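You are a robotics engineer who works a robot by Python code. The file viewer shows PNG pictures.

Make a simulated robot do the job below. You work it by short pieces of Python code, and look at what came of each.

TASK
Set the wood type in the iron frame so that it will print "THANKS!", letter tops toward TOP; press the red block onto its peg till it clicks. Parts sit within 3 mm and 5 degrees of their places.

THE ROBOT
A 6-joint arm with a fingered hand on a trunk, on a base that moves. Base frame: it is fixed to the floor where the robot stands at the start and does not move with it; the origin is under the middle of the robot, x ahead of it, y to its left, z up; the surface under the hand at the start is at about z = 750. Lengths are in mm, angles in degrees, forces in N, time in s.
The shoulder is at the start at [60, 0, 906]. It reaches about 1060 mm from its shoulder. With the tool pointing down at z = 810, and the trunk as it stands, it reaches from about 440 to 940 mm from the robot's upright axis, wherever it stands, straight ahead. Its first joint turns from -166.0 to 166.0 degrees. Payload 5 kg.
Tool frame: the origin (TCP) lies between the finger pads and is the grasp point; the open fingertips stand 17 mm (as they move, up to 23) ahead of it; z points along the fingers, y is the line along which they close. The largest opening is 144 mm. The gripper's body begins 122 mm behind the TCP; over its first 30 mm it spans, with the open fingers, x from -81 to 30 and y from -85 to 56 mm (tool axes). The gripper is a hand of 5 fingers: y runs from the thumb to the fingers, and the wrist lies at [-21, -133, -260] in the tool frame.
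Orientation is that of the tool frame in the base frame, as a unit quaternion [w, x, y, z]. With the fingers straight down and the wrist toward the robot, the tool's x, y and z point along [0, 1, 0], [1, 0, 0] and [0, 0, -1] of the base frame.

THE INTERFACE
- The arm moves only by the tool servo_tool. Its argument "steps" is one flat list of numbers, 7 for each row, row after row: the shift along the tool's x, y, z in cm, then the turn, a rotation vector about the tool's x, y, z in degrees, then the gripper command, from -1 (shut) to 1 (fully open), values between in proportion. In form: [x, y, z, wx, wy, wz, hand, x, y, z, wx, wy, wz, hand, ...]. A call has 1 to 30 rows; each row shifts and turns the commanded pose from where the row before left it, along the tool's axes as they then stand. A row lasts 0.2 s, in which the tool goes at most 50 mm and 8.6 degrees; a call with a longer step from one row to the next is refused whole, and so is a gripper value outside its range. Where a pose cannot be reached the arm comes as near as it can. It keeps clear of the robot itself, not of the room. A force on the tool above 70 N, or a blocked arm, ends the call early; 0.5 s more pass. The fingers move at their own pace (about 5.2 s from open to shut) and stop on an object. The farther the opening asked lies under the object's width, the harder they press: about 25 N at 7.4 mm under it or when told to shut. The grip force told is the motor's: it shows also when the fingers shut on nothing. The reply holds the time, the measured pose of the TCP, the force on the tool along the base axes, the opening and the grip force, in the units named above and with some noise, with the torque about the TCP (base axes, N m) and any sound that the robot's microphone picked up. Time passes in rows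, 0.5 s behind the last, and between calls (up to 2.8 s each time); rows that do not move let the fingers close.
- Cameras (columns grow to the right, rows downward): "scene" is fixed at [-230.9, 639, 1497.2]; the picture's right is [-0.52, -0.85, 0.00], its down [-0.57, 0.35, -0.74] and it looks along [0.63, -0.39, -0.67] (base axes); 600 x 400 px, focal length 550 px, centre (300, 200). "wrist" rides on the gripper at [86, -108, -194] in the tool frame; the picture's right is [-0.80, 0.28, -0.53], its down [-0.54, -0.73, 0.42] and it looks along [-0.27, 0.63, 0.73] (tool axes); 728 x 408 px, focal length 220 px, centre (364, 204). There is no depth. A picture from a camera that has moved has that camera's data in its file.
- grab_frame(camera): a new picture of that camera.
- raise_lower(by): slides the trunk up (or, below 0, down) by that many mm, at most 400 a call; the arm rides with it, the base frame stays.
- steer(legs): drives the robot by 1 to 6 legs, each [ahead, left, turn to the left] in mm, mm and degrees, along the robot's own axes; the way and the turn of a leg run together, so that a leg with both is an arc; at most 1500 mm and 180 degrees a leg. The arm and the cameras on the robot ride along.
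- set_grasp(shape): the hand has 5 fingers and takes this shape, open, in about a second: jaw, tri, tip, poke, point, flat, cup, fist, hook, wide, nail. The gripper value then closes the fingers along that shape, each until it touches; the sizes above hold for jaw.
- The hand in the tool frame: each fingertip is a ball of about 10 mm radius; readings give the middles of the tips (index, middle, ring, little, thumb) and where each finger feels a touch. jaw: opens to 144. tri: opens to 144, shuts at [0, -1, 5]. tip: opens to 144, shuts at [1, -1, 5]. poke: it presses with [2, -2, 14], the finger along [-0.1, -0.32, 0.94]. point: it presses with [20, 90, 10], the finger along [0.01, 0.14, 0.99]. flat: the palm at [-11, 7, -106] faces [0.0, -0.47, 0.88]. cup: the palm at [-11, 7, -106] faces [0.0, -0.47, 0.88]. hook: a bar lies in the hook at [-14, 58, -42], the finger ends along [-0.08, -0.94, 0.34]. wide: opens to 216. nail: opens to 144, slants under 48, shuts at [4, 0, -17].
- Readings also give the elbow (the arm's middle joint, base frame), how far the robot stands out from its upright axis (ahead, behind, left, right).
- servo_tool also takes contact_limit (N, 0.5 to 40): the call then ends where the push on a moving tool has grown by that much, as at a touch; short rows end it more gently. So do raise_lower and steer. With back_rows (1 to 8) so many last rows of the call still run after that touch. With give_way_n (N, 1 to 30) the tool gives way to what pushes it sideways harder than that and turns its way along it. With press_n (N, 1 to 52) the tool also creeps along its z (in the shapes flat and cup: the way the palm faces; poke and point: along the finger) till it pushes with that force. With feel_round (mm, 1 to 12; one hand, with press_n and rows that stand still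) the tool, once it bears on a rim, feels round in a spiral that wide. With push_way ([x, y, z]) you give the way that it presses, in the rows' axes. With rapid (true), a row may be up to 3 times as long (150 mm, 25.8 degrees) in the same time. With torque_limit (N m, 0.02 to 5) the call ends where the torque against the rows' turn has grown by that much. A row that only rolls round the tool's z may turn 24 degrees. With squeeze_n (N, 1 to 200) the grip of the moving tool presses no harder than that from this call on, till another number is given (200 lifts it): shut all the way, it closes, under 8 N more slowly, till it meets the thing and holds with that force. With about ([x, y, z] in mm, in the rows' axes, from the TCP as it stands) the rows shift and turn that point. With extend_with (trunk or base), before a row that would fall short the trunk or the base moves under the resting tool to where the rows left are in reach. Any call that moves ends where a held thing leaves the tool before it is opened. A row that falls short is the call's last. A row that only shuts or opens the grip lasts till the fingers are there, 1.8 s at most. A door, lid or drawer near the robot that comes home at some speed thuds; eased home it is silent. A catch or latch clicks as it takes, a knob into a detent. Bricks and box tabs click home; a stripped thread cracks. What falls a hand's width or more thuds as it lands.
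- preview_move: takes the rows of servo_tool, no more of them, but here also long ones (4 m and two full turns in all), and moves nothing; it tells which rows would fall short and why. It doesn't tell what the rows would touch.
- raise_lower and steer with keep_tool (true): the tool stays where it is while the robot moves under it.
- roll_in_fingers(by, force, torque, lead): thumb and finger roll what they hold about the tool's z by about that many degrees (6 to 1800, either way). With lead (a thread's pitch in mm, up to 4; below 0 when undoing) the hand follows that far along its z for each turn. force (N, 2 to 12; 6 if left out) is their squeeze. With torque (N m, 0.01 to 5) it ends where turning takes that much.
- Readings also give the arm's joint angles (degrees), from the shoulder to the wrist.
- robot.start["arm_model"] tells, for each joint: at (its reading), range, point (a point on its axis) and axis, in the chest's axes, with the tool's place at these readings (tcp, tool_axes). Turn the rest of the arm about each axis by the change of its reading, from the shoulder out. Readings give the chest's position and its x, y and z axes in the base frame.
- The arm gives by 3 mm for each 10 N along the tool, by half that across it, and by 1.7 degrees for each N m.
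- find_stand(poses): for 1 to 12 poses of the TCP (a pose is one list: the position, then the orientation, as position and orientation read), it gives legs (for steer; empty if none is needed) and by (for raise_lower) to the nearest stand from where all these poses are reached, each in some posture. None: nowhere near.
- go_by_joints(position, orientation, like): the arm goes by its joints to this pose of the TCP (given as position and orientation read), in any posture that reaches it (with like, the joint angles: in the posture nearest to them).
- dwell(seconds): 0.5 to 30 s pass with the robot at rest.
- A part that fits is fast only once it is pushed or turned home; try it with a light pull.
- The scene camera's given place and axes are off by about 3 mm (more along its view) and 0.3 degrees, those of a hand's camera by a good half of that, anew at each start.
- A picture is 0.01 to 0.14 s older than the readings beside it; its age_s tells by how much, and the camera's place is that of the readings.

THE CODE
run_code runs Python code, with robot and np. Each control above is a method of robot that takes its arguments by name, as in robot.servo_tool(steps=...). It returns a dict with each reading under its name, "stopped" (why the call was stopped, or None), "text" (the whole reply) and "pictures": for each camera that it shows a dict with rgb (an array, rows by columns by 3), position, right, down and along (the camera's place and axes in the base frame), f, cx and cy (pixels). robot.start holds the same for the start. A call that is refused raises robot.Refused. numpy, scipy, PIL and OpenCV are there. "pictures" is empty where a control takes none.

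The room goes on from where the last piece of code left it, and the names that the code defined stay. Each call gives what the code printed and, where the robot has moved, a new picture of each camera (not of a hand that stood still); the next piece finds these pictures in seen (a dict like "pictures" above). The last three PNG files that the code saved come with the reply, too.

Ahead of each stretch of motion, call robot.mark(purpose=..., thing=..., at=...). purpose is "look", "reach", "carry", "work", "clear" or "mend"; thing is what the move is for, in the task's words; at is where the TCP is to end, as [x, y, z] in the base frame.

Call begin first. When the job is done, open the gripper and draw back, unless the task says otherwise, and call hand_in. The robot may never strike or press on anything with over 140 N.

Request:
begin()

```text
The code runs in /workdir/runs/start0.
time: 0.0
position: [537.8, 41.6, 972.7]
orientation: [0.0, 0.707, 0.707, -0.001]
force: [-0.7, 0.2, -0.5]
torque: [0.04, -0.01, -0.02]
width: 143.8
grasp_force: 0.0
shape: jaw
fingertips: [[9.2, 81.5, 5.3], [-16.6, 81.4, 6.4], [-39.0, 82.5, 0.5], [-61.6, 80.4, -26.0], [-0.3, -82.9, 3.3]]
joint angles: [-3.4, -17.3, 0.0, 115.7, -16.6, 52.0, -9.0]
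elbow: [-6.9, -2.0, 1253.3]
trunk travel left (down, up): [-315.0, 275.0]
robot x, y, heading: [-2.0, -0.1, 0.0]
stands out: [645.0, 319.0, 319.0, 319.0]
chest position: [0.3, 1.4, 904.3]
chest axes: [[1.0, 0.0, -0.0004], [0.0, 1.0, -0.0005], [0.0004, 0.0005, 1.0]]
at 0 s; pictures: scene, wrist
```

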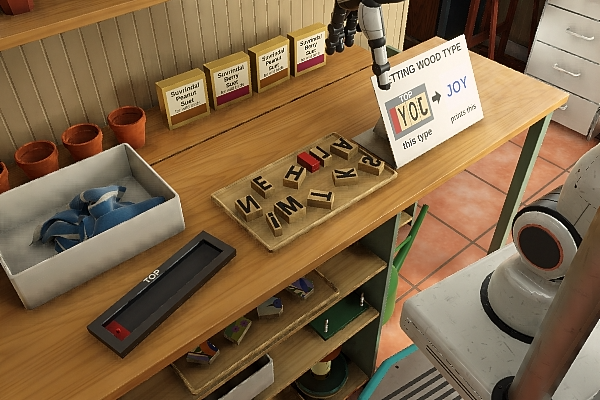

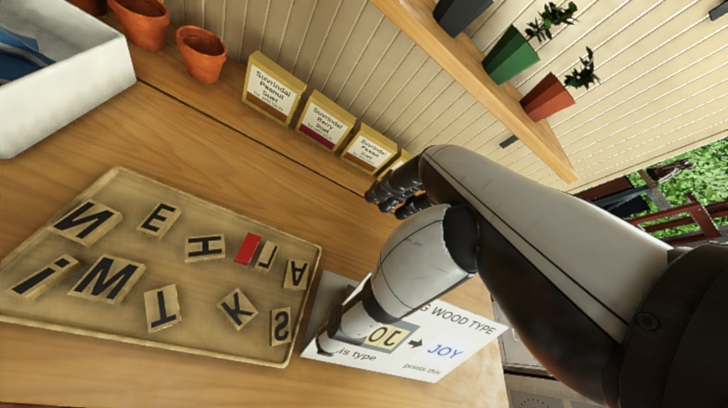

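```python
from PIL import Image
import cv2, json
S=robot.start
print(S.keys())
print(S['arm_model'])
for k,p in S['pictures'].items():
    print(k,{a:b for a,b in p.items() if a!='rgb'})
def crop(img,box,sc,name):
    im=Image.fromarray(np.asarray(img).astype(np.uint8)).crop(box)
    im=im.resize((int(im.width*sc),int(im.height*sc)),Image.LANCZOS); im.save(name)
sc=S['pictures']['scene']; wr=S['pictures']['wrist']
crop(sc['rgb'],(360,20,500,180),6,'a.png')
crop(sc['rgb'],(200,120,410,260),5,'b.png')
crop(sc['rgb'],(70,220,250,370),6,'c.png')
```

```text
dict_keys(['stopped', 'text', 'time', 'position', 'orientation', 'force', 'torque', 'width', 'grasp_force', 'shape', 'fingertips', 'joint angles', 'elbow', 'trunk travel left (down, up)', 'robot x, y, heading', 'stands out', 'chest position', 'chest axes', 'pictures', 'arm_model'])
{'at': [-3.37, -17.28, 0.0, 115.73, -16.6, 52.01, -8.96], 'range': [[-164.0, 164.0], [-84.0, 118.0], [0.0, 0.0], [2.0, 147.0], [-164.0, 164.0], [-164.0, 164.0], [-172.0, 172.0]], 'point': [[59.7, -0.3, -171.4], [59.7, -0.4, 0.3], [28.1, -2.3, 101.6], [-8.1, -4.6, 349.6], [127.3, 3.4, 369.1], [402.8, 19.6, 328.2], [445.0, 19.7, 272.3]], 'axis': [[0.0004, 0.0005, -1.0], [-0.0588, 0.9983, 0.0004], [0.0, 0.0, 0.0], [-0.0588, 0.9983, 0.0004], [0.9875, 0.0582, -0.1466], [0.4089, 0.8555, -0.3177], [0.6022, 0.0003, -0.7983]], 'slides': [False, False, False, False, False, False, False], 'tcp': [536.3, 41.0, 68.1], 'tool_axes': [[0.0, 1.0, 0.0004], [1.0, 0.0, 0.0005], [0.0005, 0.0004, -1.0]]}
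scene {'position': array([-230.9,  639. , 1497.2]), 'right': array([-0.5249, -0.8511,  0.    ]), 'down': array([-0.5732,  0.3535, -0.7392]), 'along': array([ 0.6292, -0.388 , -0.6735]), 'f': 549.5, 'cx': 300.0, 'cy': 200.0, 'age_s': 0.098}
wrist {'position': array([ 428.5,  128.7, 1168.2]), 'right': array([ 0.2838, -0.7965,  0.5339]), 'down': array([-0.726 , -0.5422, -0.4231]), 'along': array([ 0.6264, -0.2675, -0.7321]), 'f': 219.9, 'cx': 364.0, 'cy': 204.0, 'age_s': 0.094}
at 0 s; pictures: a.png, b.png, c.png
```

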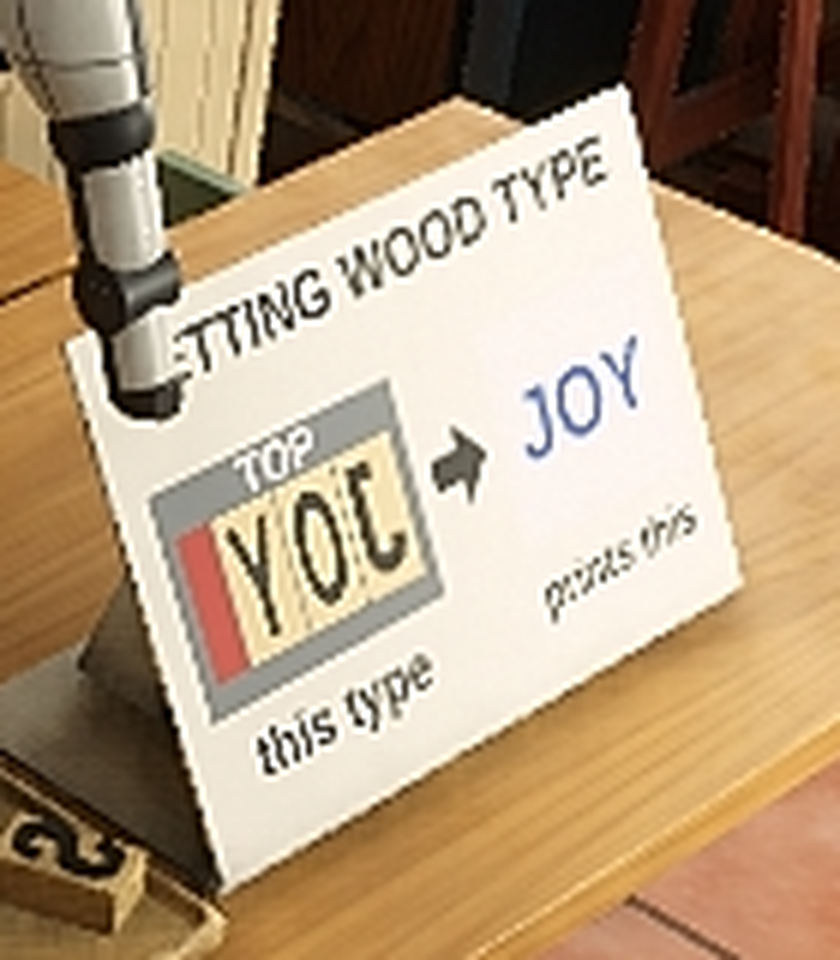

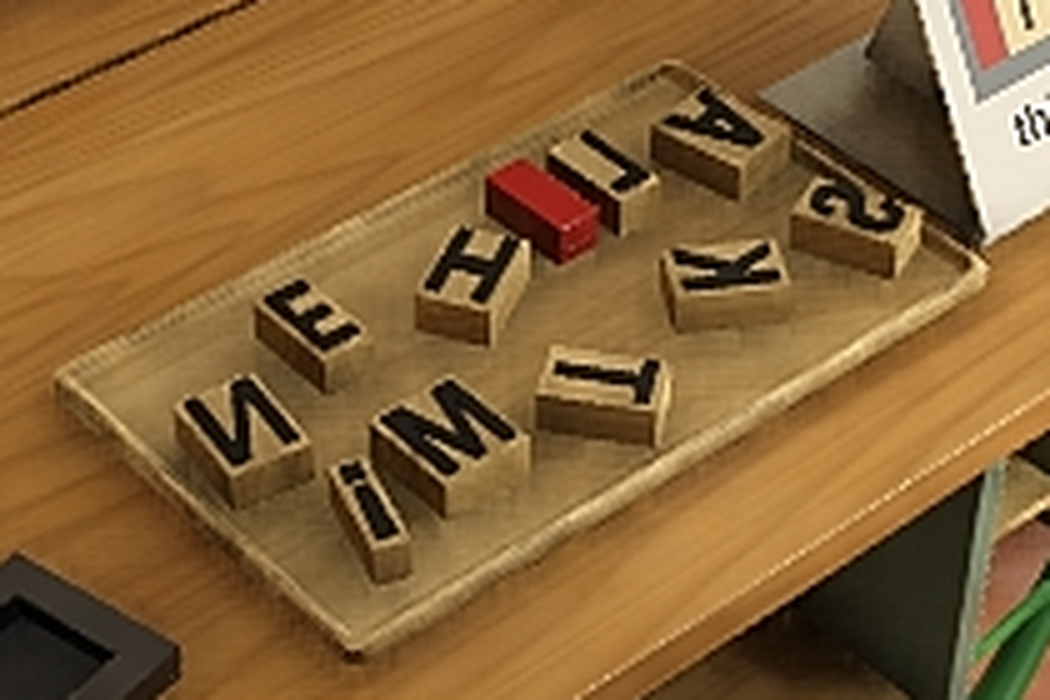

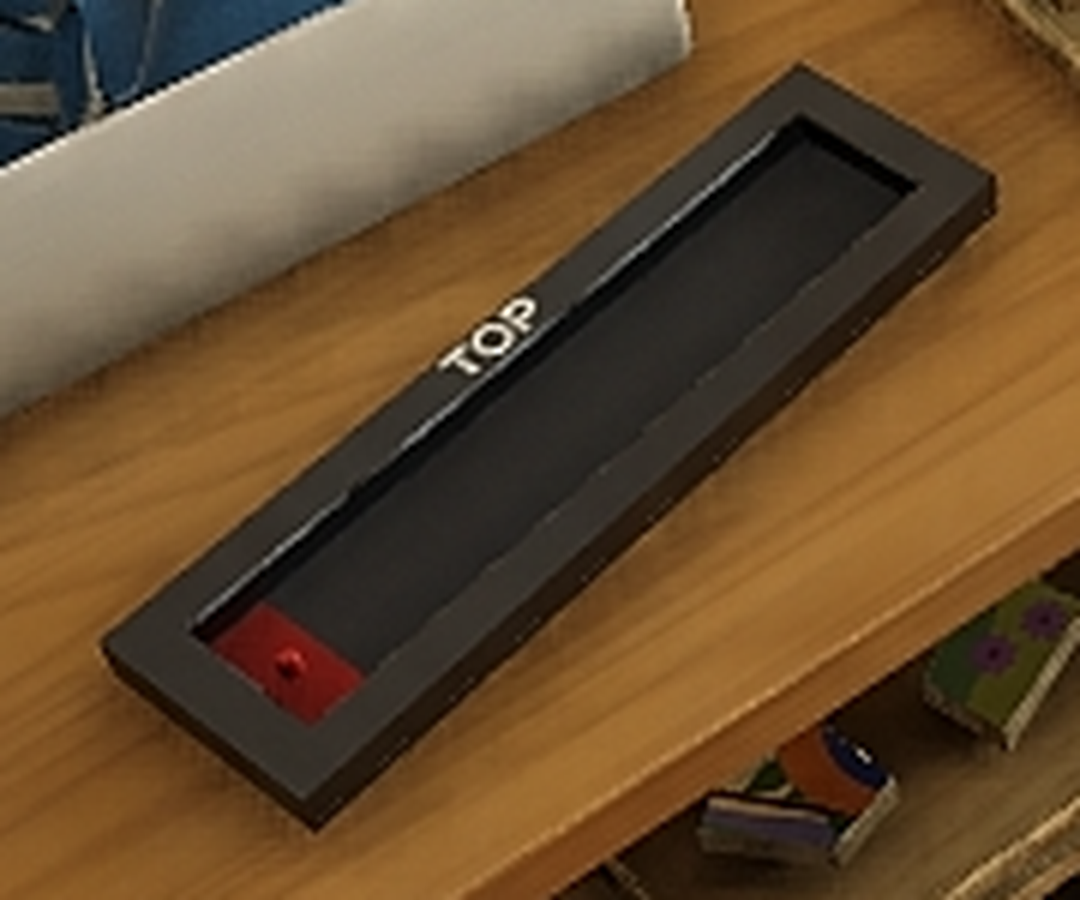

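```python
def grab(cam,n=4):
    ps=[robot.grab_frame(camera=cam)['pictures'][cam] for i in range(n)]
    p=dict(ps[0]); p['rgb']=np.mean([q['rgb'].astype(float) for q in ps],0)
    for k in ['position','right','down','along']:
        p[k]=np.mean([np.array(q[k]) for q in ps],0)
    return p
def proj(p,X):
    X=np.asarray(X,float)-p['position']
    z=X@p['along']
    return np.stack([p['cx']+p['f']*(X@p['right'])/z,p['cy']+p['f']*(X@p['down'])/z],-1)
def ray(p,u,v):
    d=np.array(p['along'])+(u-p['cx'])/p['f']*np.array(p['right'])+(v-p['cy'])/p['f']*np.array(p['down'])
    return d/np.linalg.norm(d)
def unproj(p,u,v,z):
    d=ray(p,u,v); return p['position']+d*(z-p['position'][2])/d[2]
def tri(obs):
    A=np.zeros((3,3));b=np.zeros(3)
    for p,u,v in obs:
        d=ray(p,u,v);M=np.eye(3)-np.outer(d,d);A+=M;b+=M@p['position']
    X=np.linalg.solve(A,b)
    return X,[np.round(proj(p,X)-[u,v],2) for p,u,v in obs]
from PIL import ImageDraw
def ortho(p,x0,x1,y0,y1,z,s=3,name=None,grid=20):
    # image up = +x, image right = -y
    xs=x1-(np.arange(int((x1-x0)*s))+.5)/s; ys=y1-(np.arange(int((y1-y0)*s))+.5)/s
    X=np.stack([*np.meshgrid(xs,ys,indexing='ij'),np.full((len(xs),len(ys)),z)],-1)
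    uv=(proj(p,X)-0.5).astype(np.float32)
    im=cv2.remap(np.asarray(p['rgb']).astype(np.float32),uv[...,0],uv[...,1],cv2.INTER_CUBIC)
    im=Image.fromarray(np.clip(im,0,255).astype(np.uint8))
    if grid:
        d=ImageDraw.Draw(im,'RGBA')
        for x in range(int(np.ceil(x0/grid)*grid),int(x1),grid):
            d.line([(0,(x1-x)*s),(im.width,(x1-x)*s)],fill=(0,255,255,70)); d.text((2,(x1-x)*s),str(x),fill=(0,255,255,255))
        for y in range(int(np.ceil(y0/grid)*grid),int(y1),grid):
            d.line([((y1-y)*s,0),((y1-y)*s,im.height)],fill=(0,255,255,70)); d.text(((y1-y)*s+2,2),str(y),fill=(0,255,255,255))
    if name: im.save(name)
    return im
sc0=grab('scene',8); wr0=grab('wrist',8)
print(wr0['position'],wr0['along'])
print(unproj(sc0,300,190,775),unproj(sc0,160,295,760))
ortho(sc0,340,620,20,400,775,3,'a.png')
ortho(wr0,340,620,20,400,775,3,'b.png')
ortho(sc0,320,560,380,720,762,3,'c.png')
```

```text
[ 428.5  128.7 1168.2] [ 0.6264 -0.2675 -0.7321]
[468.96104979 207.42578273 775.        ] [379.83453959 537.75794871 760.        ]
at 0 s; pictures: a.png, b.png, c.png
```

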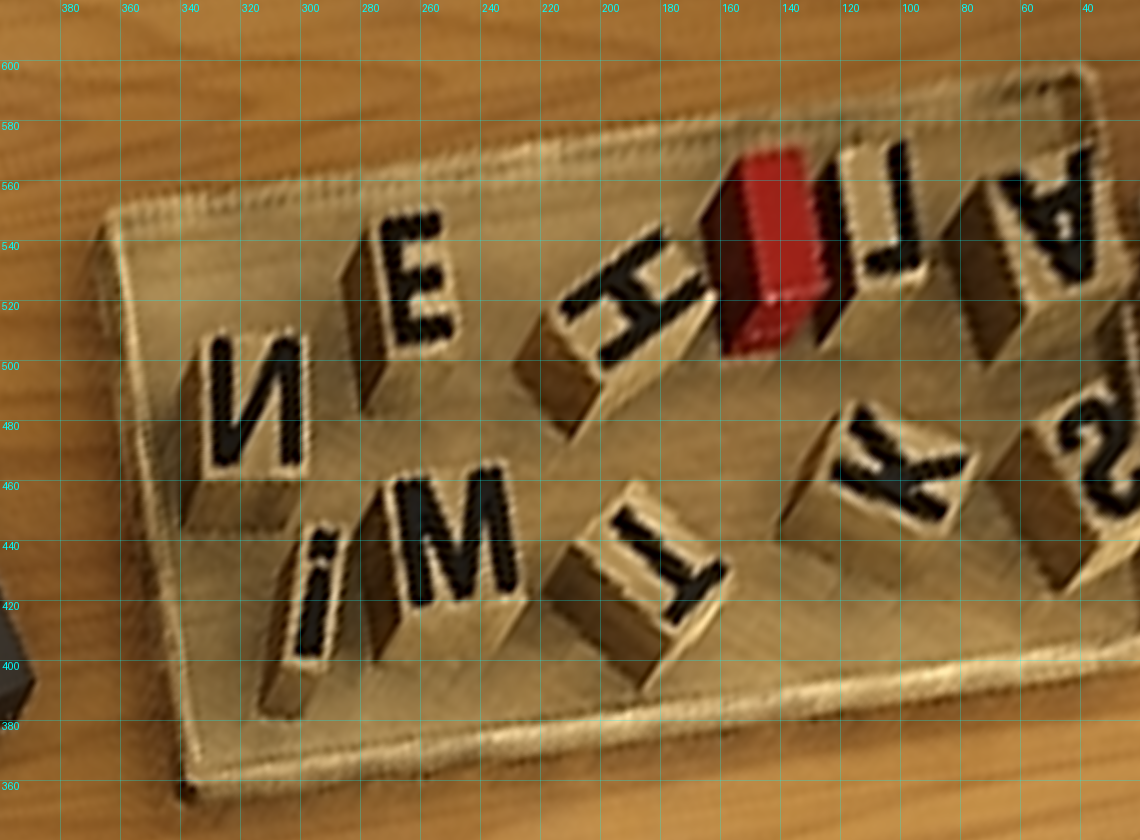

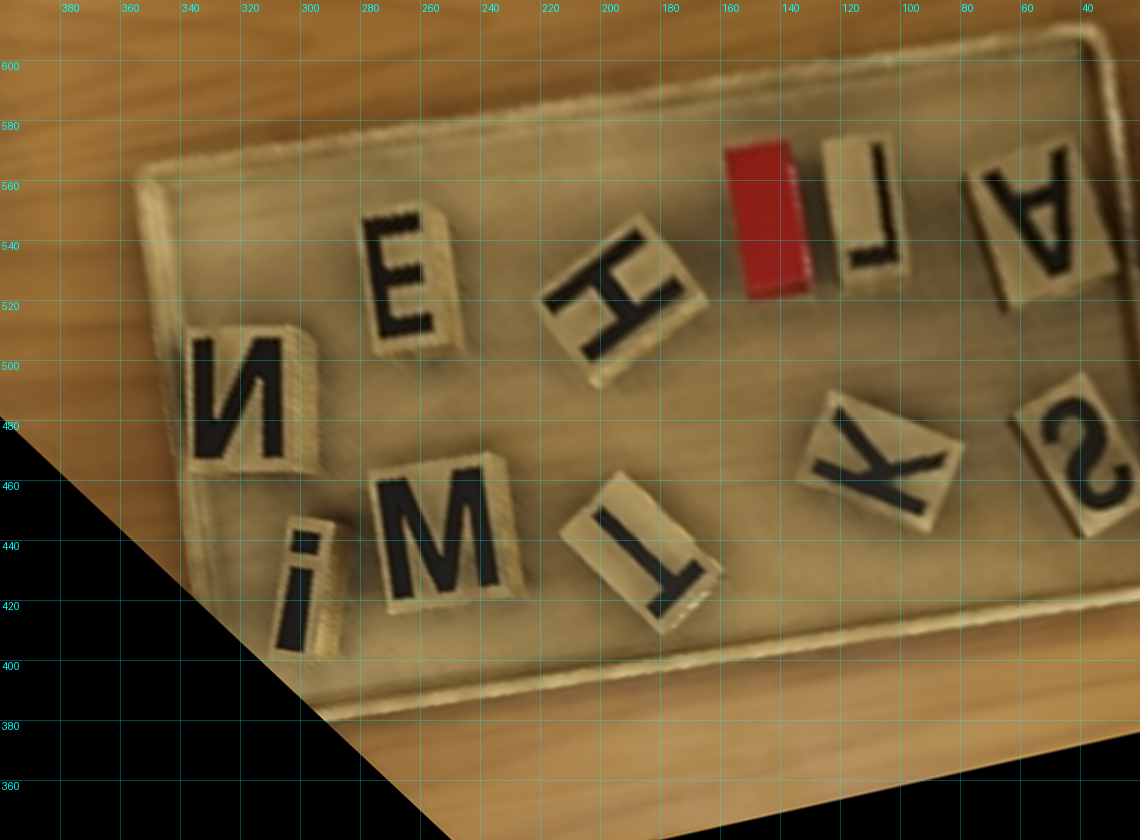

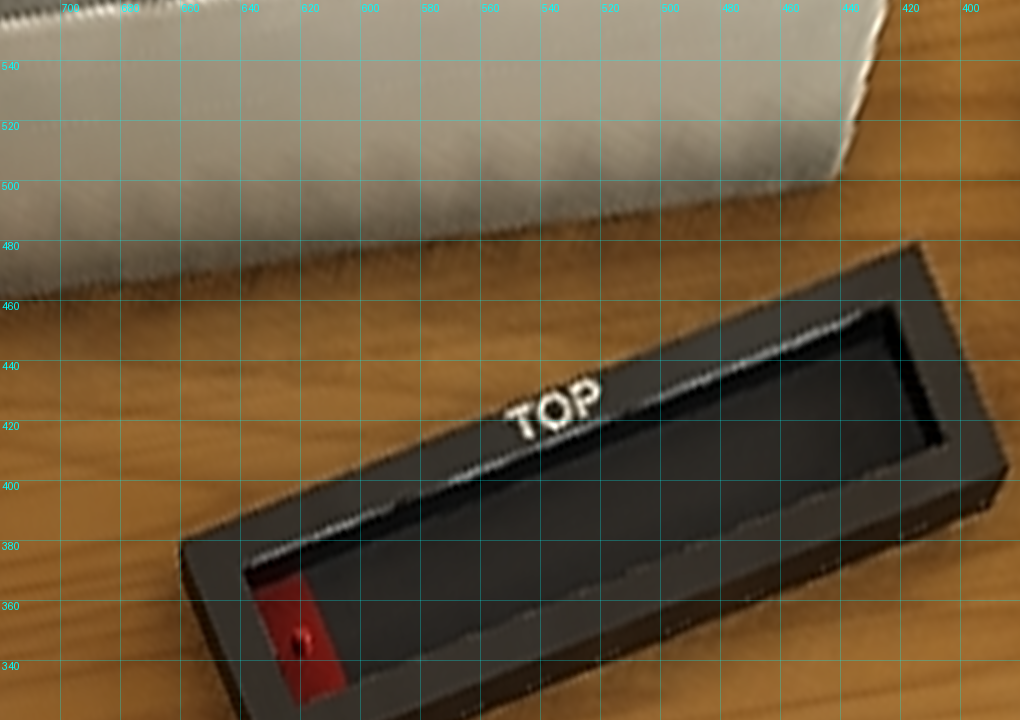

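```python
from scipy.spatial.transform import Rotation as Rot
from scipy.optimize import least_squares
AM=S['arm_model']
q0=np.array(AM['at']);PT=np.array(AM['point']);AX=np.array(AM['axis']);RG=np.array(AM['range'])
def fk(q,chest=np.array([0.3,1.4,904.3]),full=False):
    R=np.eye(3);t=np.zeros(3);pts=[]
    for i in range(7):
        pts.append(R@PT[i]+t+chest)
        if i==2: continue
        a=AX[i]/np.linalg.norm(AX[i]);Ri=Rot.from_rotvec(a*np.radians(q[i]-q0[i])).as_matrix()
        t=t+R@(PT[i]-Ri@PT[i]);R=R@Ri
    P=R@np.array(AM['tcp'])+t+chest;RT=R@np.array(AM['tool_axes']).T
    return (P,RT,pts) if full else (P,RT)
def Rdown(yaw):
    c,s=np.cos(np.radians(yaw)),np.sin(np.radians(yaw))
    return np.array([[-s,c,0],[c,s,0],[0,0,-1]]).T
IDX=[0,1,3,4,5,6]
def ik(P,R,qi,chest=np.array([0.3,1.4,904.3])):
    def f(x):
        q=np.zeros(7);q[IDX]=x;p,r=fk(q,chest)
        return np.r_[p-P,200*Rot.from_matrix(r@R.T).as_rotvec()]
    s=least_squares(f,np.array(qi)[IDX],method='lm');q=np.zeros(7);q[IDX]=s.x
    return q,np.linalg.norm(s.fun)
np.set_printoptions(precision=1,suppress=True,linewidth=160)
for dz in [0,150]:
  ch=np.array([0.3,1.4,904.3+dz])
  for P in [(436,187,780),(430,430,780)]:
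    print(dz,P)
    for sg in [-1,1]:
        q=q0.copy()
        for yaw in range(0,sg*241,sg*10):
            q,e=ik(np.array(P),Rdown(yaw),q,ch)
            if yaw%40==0: print(yaw,q,round(e,1))
crop(wr0['rgb'],(0,0,728,408),2,'a.png')
crop(sc0['rgb'],(0,0,600,400),2.4,'b.png')
crop(wr0['rgb'],(0,150,340,380),4,'c.png')
```

```text
0 (436, 187, 780)
0 [-34.2 -15.7   0.  142.7 -53.4  33.1  61.3] 0.0
-40 [-44.5  -3.7   0.  131.4 -63.7  67.7  92.7] 0.0
-80 [-43.4  10.    0.  115.5 -59.2  94.3 107.7] 0.0
-120 [-36.3  20.    0.  101.9 -51.2 113.3 122.8] 0.0
-160 [-27.   24.    0.   96.  -36.3 119.3 145.6] 0.0
-200 [-17.5  21.    0.  100.5 -13.4 108.7 176.4] 0.0
-240 [-10.   11.6   0.  113.4  10.8  87.  208.2] 0.0
0 [-34.2 -15.7   0.  142.7 -53.4  33.1  61.3] 0.0
40 [-16.3 -14.5   0.  141.7  31.8  26.4 -62.3] 0.0
80 [  -7.8   -1.7    0.   129.3   31.8   59.3 -118.8] 0.0
120 [ -10.    11.6    0.   113.4   10.8   87.  -151.8] 0.0
160 [ -17.5   21.     0.   100.5  -13.4  108.7 -183.6] 0.0
200 [ -27.    24.     0.    96.   -36.3  119.3 -214.4] 0.0
240 [ -36.3   20.     0.   101.9  -51.2  113.3 -237.2] 0.0
0 (430, 430, 780)
0 [-59.9  12.1   0.  112.7 -61.   52.8  77.2] 0.0
-40 [-63.   24.8   0.   94.9 -63.3  87.9  92.5] 0.0
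-80 [-59.6  38.4   0.   73.7 -64.  120.1 101.8] 0.0
-120 [-53.   48.1   0.   57.5 -62.1 144.8 115.2] 0.0
-160 [-45.4  48.    0.   57.5 -37.  138.3 153. ] 0.0
-200 [-38.7  38.2   0.   73.9  -3.9 108.6 197.6] 0.0
-240 [-35.5  24.7   0.   95.1  21.1  74.9 234. ] 0.0
0 [-59.9  12.1   0.  112.7 -61.   52.8  77.2] 0.0
40 [-49.3   6.4   0.  120.  -23.6  20.7  19.8] 0.0
80 [-38.6  12.    0.  112.9  34.8  39.7 -85. ] 0.0
120 [ -35.5   24.7    0.    95.1   21.1   74.9 -126. ] 0.0
160 [ -38.7   38.2    0.    73.9   -3.9  108.6 -162.4] 0.0
200 [ -45.4   48.     0.    57.5  -37.   138.3 -207. ] 0.0
240 [ -53.    48.1    0.    57.5  -62.1  144.8 -244.8] 0.0
150 (436, 187, 780)
0 [-34.2   8.4   0.  147.6  75.3 -24.5 -33.1] 0.0
-40 [-44.5  16.3   0.  135.6 131.7 -50.1 -30.4] 0.0
-80 [-43.4  26.1   0.  119.2 165.7 -73.1 -12.2] 0.0
-120 [-36.3  34.    0.  105.5 192.2 -90.2  11. ] 0.0
-160 [-27.   37.3   0.   99.6 213.2 -95.8  33.8] 0.0
-200 [-17.5  34.7   0.  104.1 227.9 -87.2  50.2] 0.0
-240 [-10.   27.4   0.  117.  240.5 -68.2  58.9] 0.0
0 [-34.2   8.4   0.  147.6  75.3 -24.5 -33.1] 0.0
40 [-16.3   9.1   0.  146.5 -49.6 -19.9  39. ] 0.0
80 [  -7.8   17.6    0.   133.4 -100.1  -44.2   60. ] 0.0
120 [ -10.    27.4    0.   117.  -119.5  -68.2   58.9] 0.0
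160 [ -17.5   34.7    0.   104.1 -132.1  -87.2   50.2] 0.0
200 [ -27.    37.3    0.    99.6 -146.8  -95.8   33.8] 0.0
240 [ -36.3   34.     0.   105.5 -167.8  -90.2   11. ] 0.0
150 (430, 430, 780)
0 [ -59.9   27.8    0.   116.4 -596.4  -40.   666.8] 0.0
-40 [ -63.    37.9    0.    98.5 -562.2  -71.8  689.6] 0.0
-80 [ -59.7   49.3    0.    77.7 -532.1 -100.5  719.6] 0.0
-120 [ -53.    57.7    0.    62.2 -503.6 -119.5  754.5] 0.0
-160 [ -45.4   57.7    0.    62.3 -486.6 -115.5  780.3] 0.0
-200 [ -38.8   49.2    0.    77.8 -480.9  -91.4  791.7] 0.0
-240 [ -35.5   37.8    0.    98.7 -474.1  -60.6  797.1] 0.0
0 [ -59.9   27.8    0.   116.4 -596.4  -40.   666.8] 0.0
40 [ -49.3   23.4    0.   123.8 -662.5   -7.8  674. ] 0.0
80 [ -38.6   27.7    0.   116.5 -817.2  -28.   797.7] 0.0
120 [ -35.5   37.8    0.    98.7 -834.1  -60.6  797.1] 0.0
160 [ -38.8   49.2    0.    77.8 -840.9  -91.4  791.7] 0.0
200 [ -45.4   57.7    0.    62.3 -846.6 -115.5  780.3] 0.0
240 [ -53.    57.7    0.    62.2 -863.6 -119.5  754.5] 0.0
at 0 s; pictures: a.png, b.png, c.png
```

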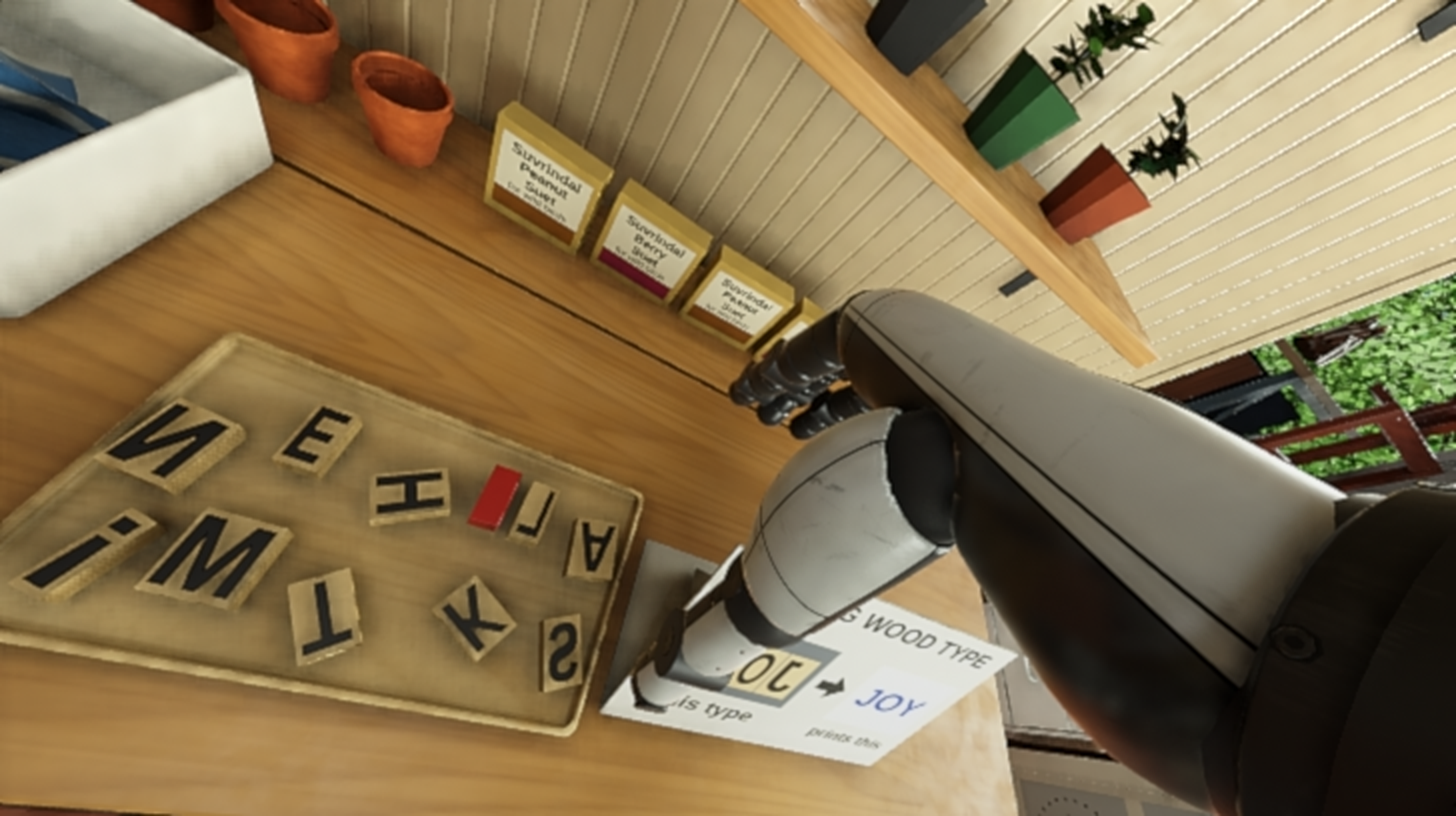

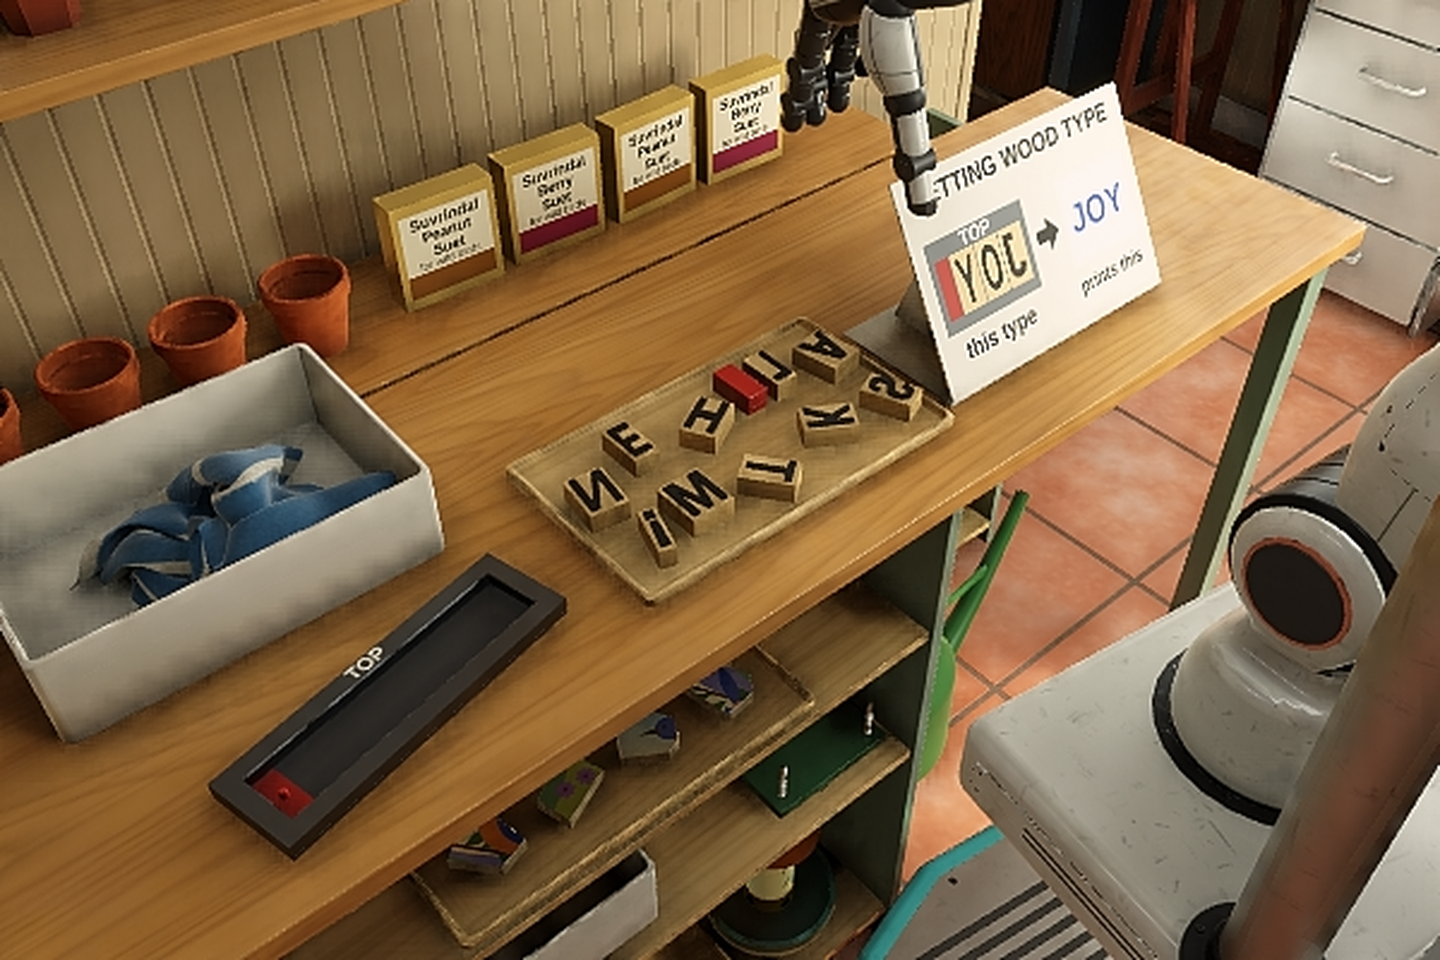

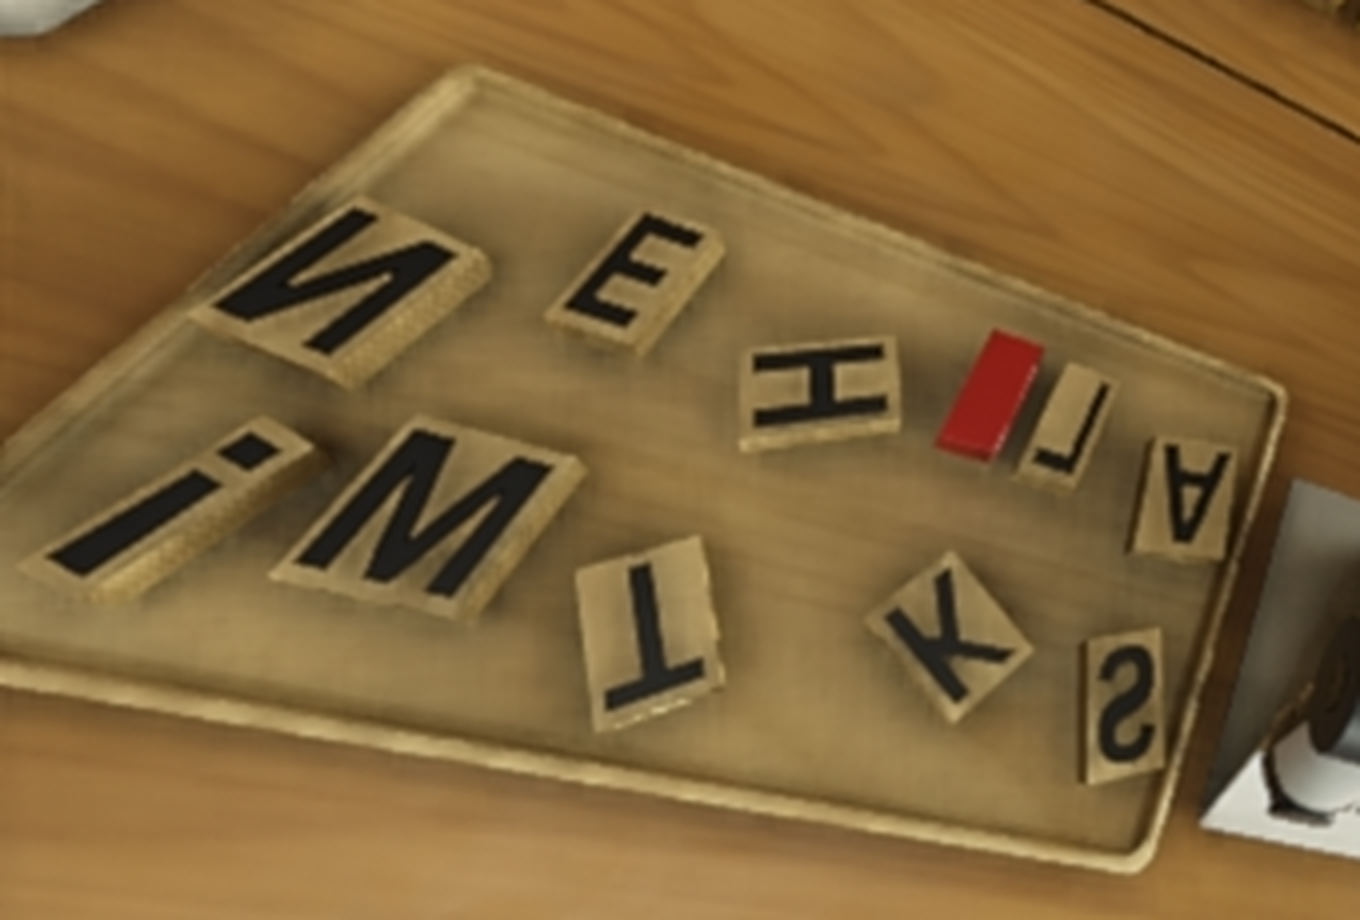

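```python
def T2(a,b): return tri([(sc0,a[0]/2.4,a[1]/2.4),(wr0,b[0]/2,b[1]/2)])
print('card BL',T2((952,403),(601,712)))
print('card BR',T2((1162,281),(870,765)))
print('card TR',T2((1113,82),(1020,657)))
print('card base far',T2((845,332),(646,540)))
print('box far right top',T2((303,344),(246,70)))
print('box near right bottom',T2((443,547),(12,316)))
print('tray corners',T2((507,470),(235,333)),T2((801,317),(642,492)),T2((954,415),(570,735)))
print('suet top',T2((374,197),(515,100)))
for z in [880,890,900,910]: print(z,unproj(sc0,891/2.4,186/2.4,z))
for z in [840,850,860]: print(z,unproj(sc0,428/2.4,468/2.4,z),unproj(sc0,30/2.4,668/2.4,z))
print(unproj(sc0,443/2.4,547/2.4,750),unproj(sc0,68/2.4,742/2.4,750))
for z in [1000,1050,1100,1150]:
    print(z,unproj(sc0,0,120/2.4,z),unproj(sc0,400/2.4,0,z),unproj(wr0,740/2,0,z),unproj(wr0,1135/2,367/2,z))
print('table edge',unproj(sc0,290/2.4,920/2.4,750),unproj(sc0,1365/2.4,228/2.4,750))
```

```text
card BL (array([442.6, -18. , 753.3]), [array([-0.9,  0.2]), array([0.6, 1. ])])
card BR (array([ 488.3, -326.1,  746.8]), [array([-1.1,  1. ]), array([1.5, 0.9])])
card TR (array([ 589.2, -310.9,  923.9]), [array([-0.3,  0.6]), array([0.9, 0.1])])
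card base far (array([578.7,   4.7, 756.8]), [array([-1.8, -0.1]), array([0.8, 1.9])])
box far right top (array([717.1, 467.4, 837.1]), [array([-0.7, -0.9]), array([-0.1,  1.6])])
box near right bottom (array([513.6, 439.8, 754.1]), [array([-0.8, -0.6]), array([0.1, 1.5])])
tray corners (array([566.7, 359.9, 758.8]), [array([-1.1, -0.8]), array([0.1, 1.9])]) (array([617. ,  30. , 761.2]), [array([-1.9, -0.4]), array([0.7, 2.2])]) (array([421.8,  -0.4, 761.3]), [array([-1.5,  0.3]), array([1.1, 2. ])])
suet top (array([860.1, 344.3, 866.8]), [array([-0.1, -0.3]), array([-0.1,  0.4])])
880 [604.9 -61.3 880. ]
890 [591.4 -49.9 890. ]
900 [577.9 -38.6 900. ]
910 [564.3 -27.2 910. ]
840 [509.  439.1 840. ] [462.8 729.9 840. ]
850 [497.7 442.2 850. ] [452.2 728.5 850. ]
860 [486.4 445.2 860. ] [441.7 727.1 860. ]
[515.5 438.  750. ] [474.8 732.8 750. ]
1000 [ 899.3  618.1 1000. ] [ 955.6  257.7 1000. ] [1105.2  239.3 1000. ] [1238.9 -679.4 1000. ]
1050 [ 785.6  620.2 1050. ] [ 836.3  296.1 1050. ] [ 904.   206.4 1050. ] [ 998.  -439.2 1050. ]
1100 [ 672.   622.3 1100. ] [ 717.   334.4 1100. ] [ 702.9  173.6 1100. ] [ 757.1 -199.  1100. ]
1150 [ 558.3  624.4 1150. ] [ 597.7  372.8 1150. ] [ 501.7  140.7 1150. ] [ 516.2   41.3 1150. ]
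table edge [263.7 645.  750. ] [ 445.8 -584.9  750. ]
at 0 s; pictures: none, as the robot has not moved
```

```python
robot.mark(purpose="reach",thing="wood type T",at=[436,187,775])
r=robot.set_grasp(shape='tip'); print(r['text'])
```

```text
time: 0.9
position: [537.8, 41.8, 972.9]
orientation: [0.001, 0.708, 0.707, -0.002]
force: [0.5, -0.6, 0.0]
torque: [-0.03, -0.03, 0.03]
width: 139.9
grasp_force: 0.0
shape: tip
fingertips: [[0.8, 75.7, 6.1], [-13.5, -5.0, -60.1], [-36.1, -10.2, -75.6], [-51.9, -12.3, -79.2], [-0.3, -82.9, 3.3]]
joint angles: [-3.5, -17.3, 0.0, 115.7, -16.8, 52.0, -8.7]
elbow: [-6.9, -2.0, 1253.3]
trunk travel left (down, up): [-315.0, 275.0]
robot x, y, heading: [-2.0, -0.1, 0.0]
stands out: [626.0, 319.0, 319.0, 319.0]
chest position: [0.3, 1.4, 904.3]
chest axes: [[1.0, 0.0, -0.0003], [0.0, 1.0, -0.0005], [0.0003, 0.0005, 1.0]]
at 1 s; pictures: scene, wrist
```

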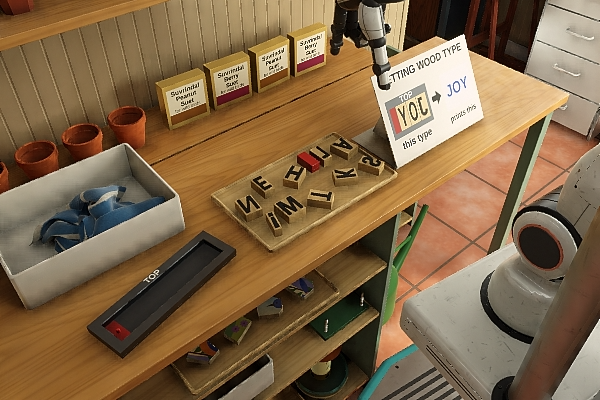

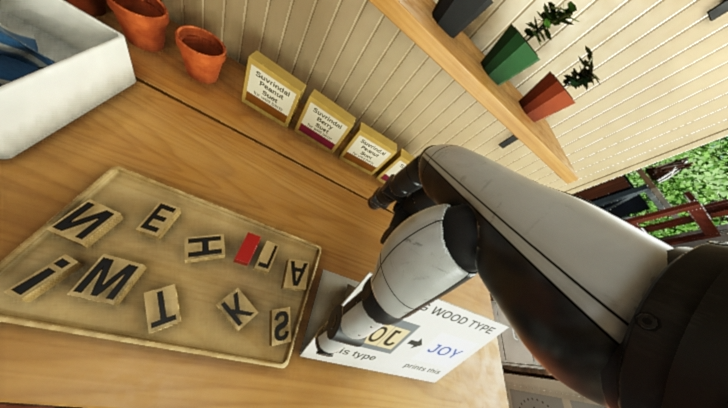

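```python
from scipy.interpolate import PchipInterpolator
def q2R(q): return Rot.from_quat([q[1],q[2],q[3],q[0]]).as_matrix()
def yaw_of(R): return np.degrees(np.arctan2(R[1,1],R[0,1]))
class St: pass
st=St(); st.P=np.array([537.8,41.7,972.8]); st.R=Rdown(0); st.yaw=0.; st.g=1.0; st.last=r
def g_of(w): return float(np.clip(w/72-1,-1,1))
def rows_for(poses,P=None,R=None):
    P=st.P.copy() if P is None else P; R=st.R.copy() if R is None else R; rows=[]
    for p,Rn,g in poses:
        d=R.T@(p-P)/10; w=np.degrees(Rot.from_matrix(R.T@Rn).as_rotvec())
        rows+= [*map(float,d),*map(float,w),float(g)]; P=np.array(p,float);R=Rn
    return rows
def plan(wps,g,vmax=35,wmax=8.2,nmin=1):
    W=np.array([[*st.P,st.yaw]]+[list(w) for w in wps],float)
    seg=np.maximum(np.linalg.norm(np.diff(W[:,:3],axis=0),axis=1)/vmax,np.abs(np.diff(W[:,3]))/wmax)+1e-3
    t=np.r_[0,np.cumsum(seg)]; f=PchipInterpolator(t,W,axis=0)
    tt=np.linspace(0,t[-1],800); D=f(tt)
    c=np.r_[0,np.cumsum(np.maximum(np.linalg.norm(np.diff(D[:,:3],axis=0),axis=1)/vmax,np.abs(np.diff(D[:,3]))/wmax)+1e-9)]
    n=max(nmin,int(np.ceil(c[-1])))
    Q=f(np.interp(np.linspace(0,c[-1],n+1)[1:],c,tt))
    return Q
def brief(r):
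    print('t',r['time'],'stop',r['stopped'],'pos',r['position'],'yaw %.2f'%yaw_of(q2R(r['orientation'])),'zaxis',np.round(q2R(r['orientation'])[:,2]*57.3,2)[:2],'F',r['force'],'T',r['torque'],'w',r['width'],'gf',r['grasp_force'])
    print('   tips',r['fingertips'][0],r['fingertips'][4],'q',r['joint angles'],'chest',r['chest position'],'cmd',np.round(st.P,2),round(st.yaw,2))
    known={'stopped','text','time','position','orientation','force','torque','width','grasp_force','shape','fingertips','joint angles','elbow','trunk travel left (down, up)','robot x, y, heading','stands out','chest position','chest axes','pictures'}
    ex={k:v for k,v in r.items() if k not in known}
    if ex: print('   ',ex)
def go(wps,g=None,vmax=35,wmax=8.2,hold=0,nmin=1,preview=False,**kw):
    g=st.g if g is None else g
    Q=plan(wps,g,vmax,wmax,nmin); Q=np.vstack([Q]+[Q[-1:]]*hold)
    if preview:
        k=int(np.ceil(len(Q)/30)); QQ=Q[::-1][::k][::-1]
        pr=robot.preview_move(steps=rows_for([(q[:3],Rdown(q[3]),g) for q in QQ])); print(len(Q),pr['text']); return Q
    for i in range(0,len(Q),30):
        QQ=Q[i:i+30]
        r=robot.servo_tool(steps=rows_for([(q[:3],Rdown(q[3]),g) for q in QQ]),**kw)
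        st.g=g; st.last=r
        if r['stopped']:
            sync(r); break
        st.P=QQ[-1,:3].copy(); st.yaw=float(QQ[-1,3]); st.R=Rdown(st.yaw)
    brief(r); return r
def sync(r):
    st.P=np.array(r['position'],float); st.R=q2R(r['orientation']); y=yaw_of(st.R); st.yaw=y+360*round((st.yaw-y)/360)
V={}
def snap(name,n=6):
    rs=[robot.grab_frame(camera='wrist') for i in range(n)]
    ps=[x['pictures']['wrist'] for x in rs]
    p=dict(ps[0]); p['rgb']=np.mean([q['rgb'].astype(float) for q in ps],0)
    for k in ['position','right','down','along']: p[k]=np.mean([np.array(q[k]) for q in ps],0)
    p['r']=st.last; p['cmd']=(st.P.copy(),st.yaw); V[name]=p; return p
V['start']=wr0
gf=robot.grab_frame(camera='wrist'); print(gf.keys(), gf['text'])
Q=go([(480,150,930,-60),(436,187,825,-137)],g_of(72),preview=True)
robot.mark(purpose="reach",thing="wood type T",at=[436,187,775])
r=go([(480,150,930,-60)],g_of(72)); snap('a1');
```

```text
dict_keys(['stopped', 'text', 'taken', 'pictures']) taken
17 every row is in reach
fingertips at the last pose, as now bent (base frame): [[380.0, 134.0, 820.0], [430.0, 200.0, 886.0], [418.0, 220.0, 902.0], [409.0, 234.0, 906.0], [496.0, 243.0, 823.0]]
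t 3.7 stop None pos [479.1, 148.7, 930.8] yaw -59.98 zaxis [0. 0.] F [0.3, 0.8, -0.5] T [-0.02, 0.01, -0.01] w 71.6 gf 0.1
   tips [-0.9, 46.3, 4.7] [-0.4, -47.9, 3.5] q [-37.1, -4.4, 0.0, 109.6, -67.2, 98.6, 74.7] chest [0.4, 1.8, 904.3] cmd [480. 150. 930.] -60.0
    {"joints allow a turn about the tool's z of": [150.0, -190.0]}
at 4 s; pictures: scene, wrist
```

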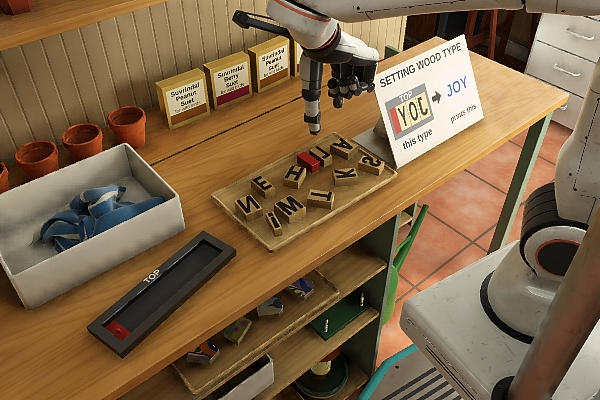

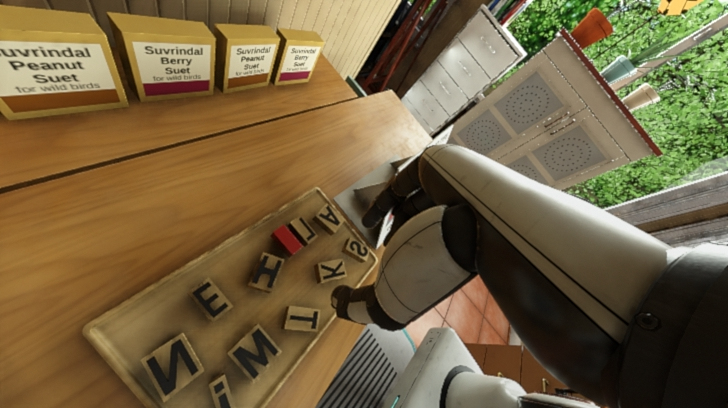

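```python
print(r['text']); print(V['a1']['position'], r['pictures']['wrist']['position'], seen['wrist']['position'])
r=go([(436,187,815,-137)],g_of(72)); p=snap('a2')
print(p['position'], r['pictures']['wrist']['position'])
ortho(V['a1'],380,620,0,360,775,3,'a.png')
ortho(V['a2'],380,620,0,360,775,3,'b.png')
crop(p['rgb'],(150,150,450,400),4,'c.png')
```

```text
time: 3.7
position: [479.1, 148.7, 930.8]
orientation: [0.0, 0.966, 0.259, 0.0]
force: [0.3, 0.8, -0.5]
torque: [-0.02, 0.01, -0.01]
width: 71.6
grasp_force: 0.1
shape: tip
fingertips: [[-0.9, 46.3, 4.7], [-12.1, -5.4, -67.2], [-35.3, -10.3, -79.2], [-50.5, -12.1, -86.7], [-0.4, -47.9, 3.5]]
joint angles: [-37.1, -4.4, 0.0, 109.6, -67.2, 98.6, 74.7]
elbow: [69.3, 6.3, 1260.7]
joints allow a turn about the tool's z of: [150.0, -190.0]
trunk travel left (down, up): [-315.0, 275.0]
robot x, y, heading: [-2.0, -0.1, 0.0]
stands out: [535.0, 319.0, 319.0, 319.0]
chest position: [0.4, 1.8, 904.3]
chest axes: [[1.0, 0.0, -0.0004], [0.0, 1.0, -0.0008], [0.0004, 0.0008, 1.0]]
Traceback (most recent call last):
  File "code7", line 2, in <module>
    print(r['text']); print(V['a1']['position'], r['pictures']['wrist']['position'], seen['wrist']['position'])
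                                                 ~~~~~~~~~~~~~^^^^^^^^^
KeyError: 'wrist'
at 4 s; pictures: none, as the robot has not moved
```

```python
print(V['a1']['position'], seen['wrist']['position'], np.array(r['position'])+q2R(r['orientation'])@[86,-108,-194])
r=go([(436,187,815,-137)],g_of(72)); p=snap('a2')
print(p['position'], np.array(r['position'])+q2R(r['orientation'])@[86,-108,-194])
ortho(V['a1'],380,620,0,360,775,3,'a.png')
ortho(V['a2'],380,620,0,360,775,3,'b.png')
crop(p['rgb'],(150,150,450,400),4,'c.png')
```

```text
[ 500.5  285.5 1126.2] [ 500.5  285.5 1126.2] [ 499.5  285.2 1124.8]
t 6.1 stop None pos [434.9, 184.6, 816.4] yaw -137.29 zaxis [-0.2 -0.5] F [0.8, 0.4, 0.9] T [0.01, 0.03, -0.05] w 71.6 gf 0.0
   tips [-0.9, 46.3, 4.7] [-0.4, -47.9, 3.5] q [-32.5, 20.2, 0.0, 96.4, -50.1, 124.8, 127.1] chest [1.4, 1.4, 905.1] cmd [436. 187. 815.] -137.0
    {"joints allow a turn about the tool's z of": [60.0, -150.0]}
[ 574.6  197.5 1009.9] [ 573.4  196.4 1009.7]
at 6 s; pictures: scene, wrist, a.png, b.png, c.png
```

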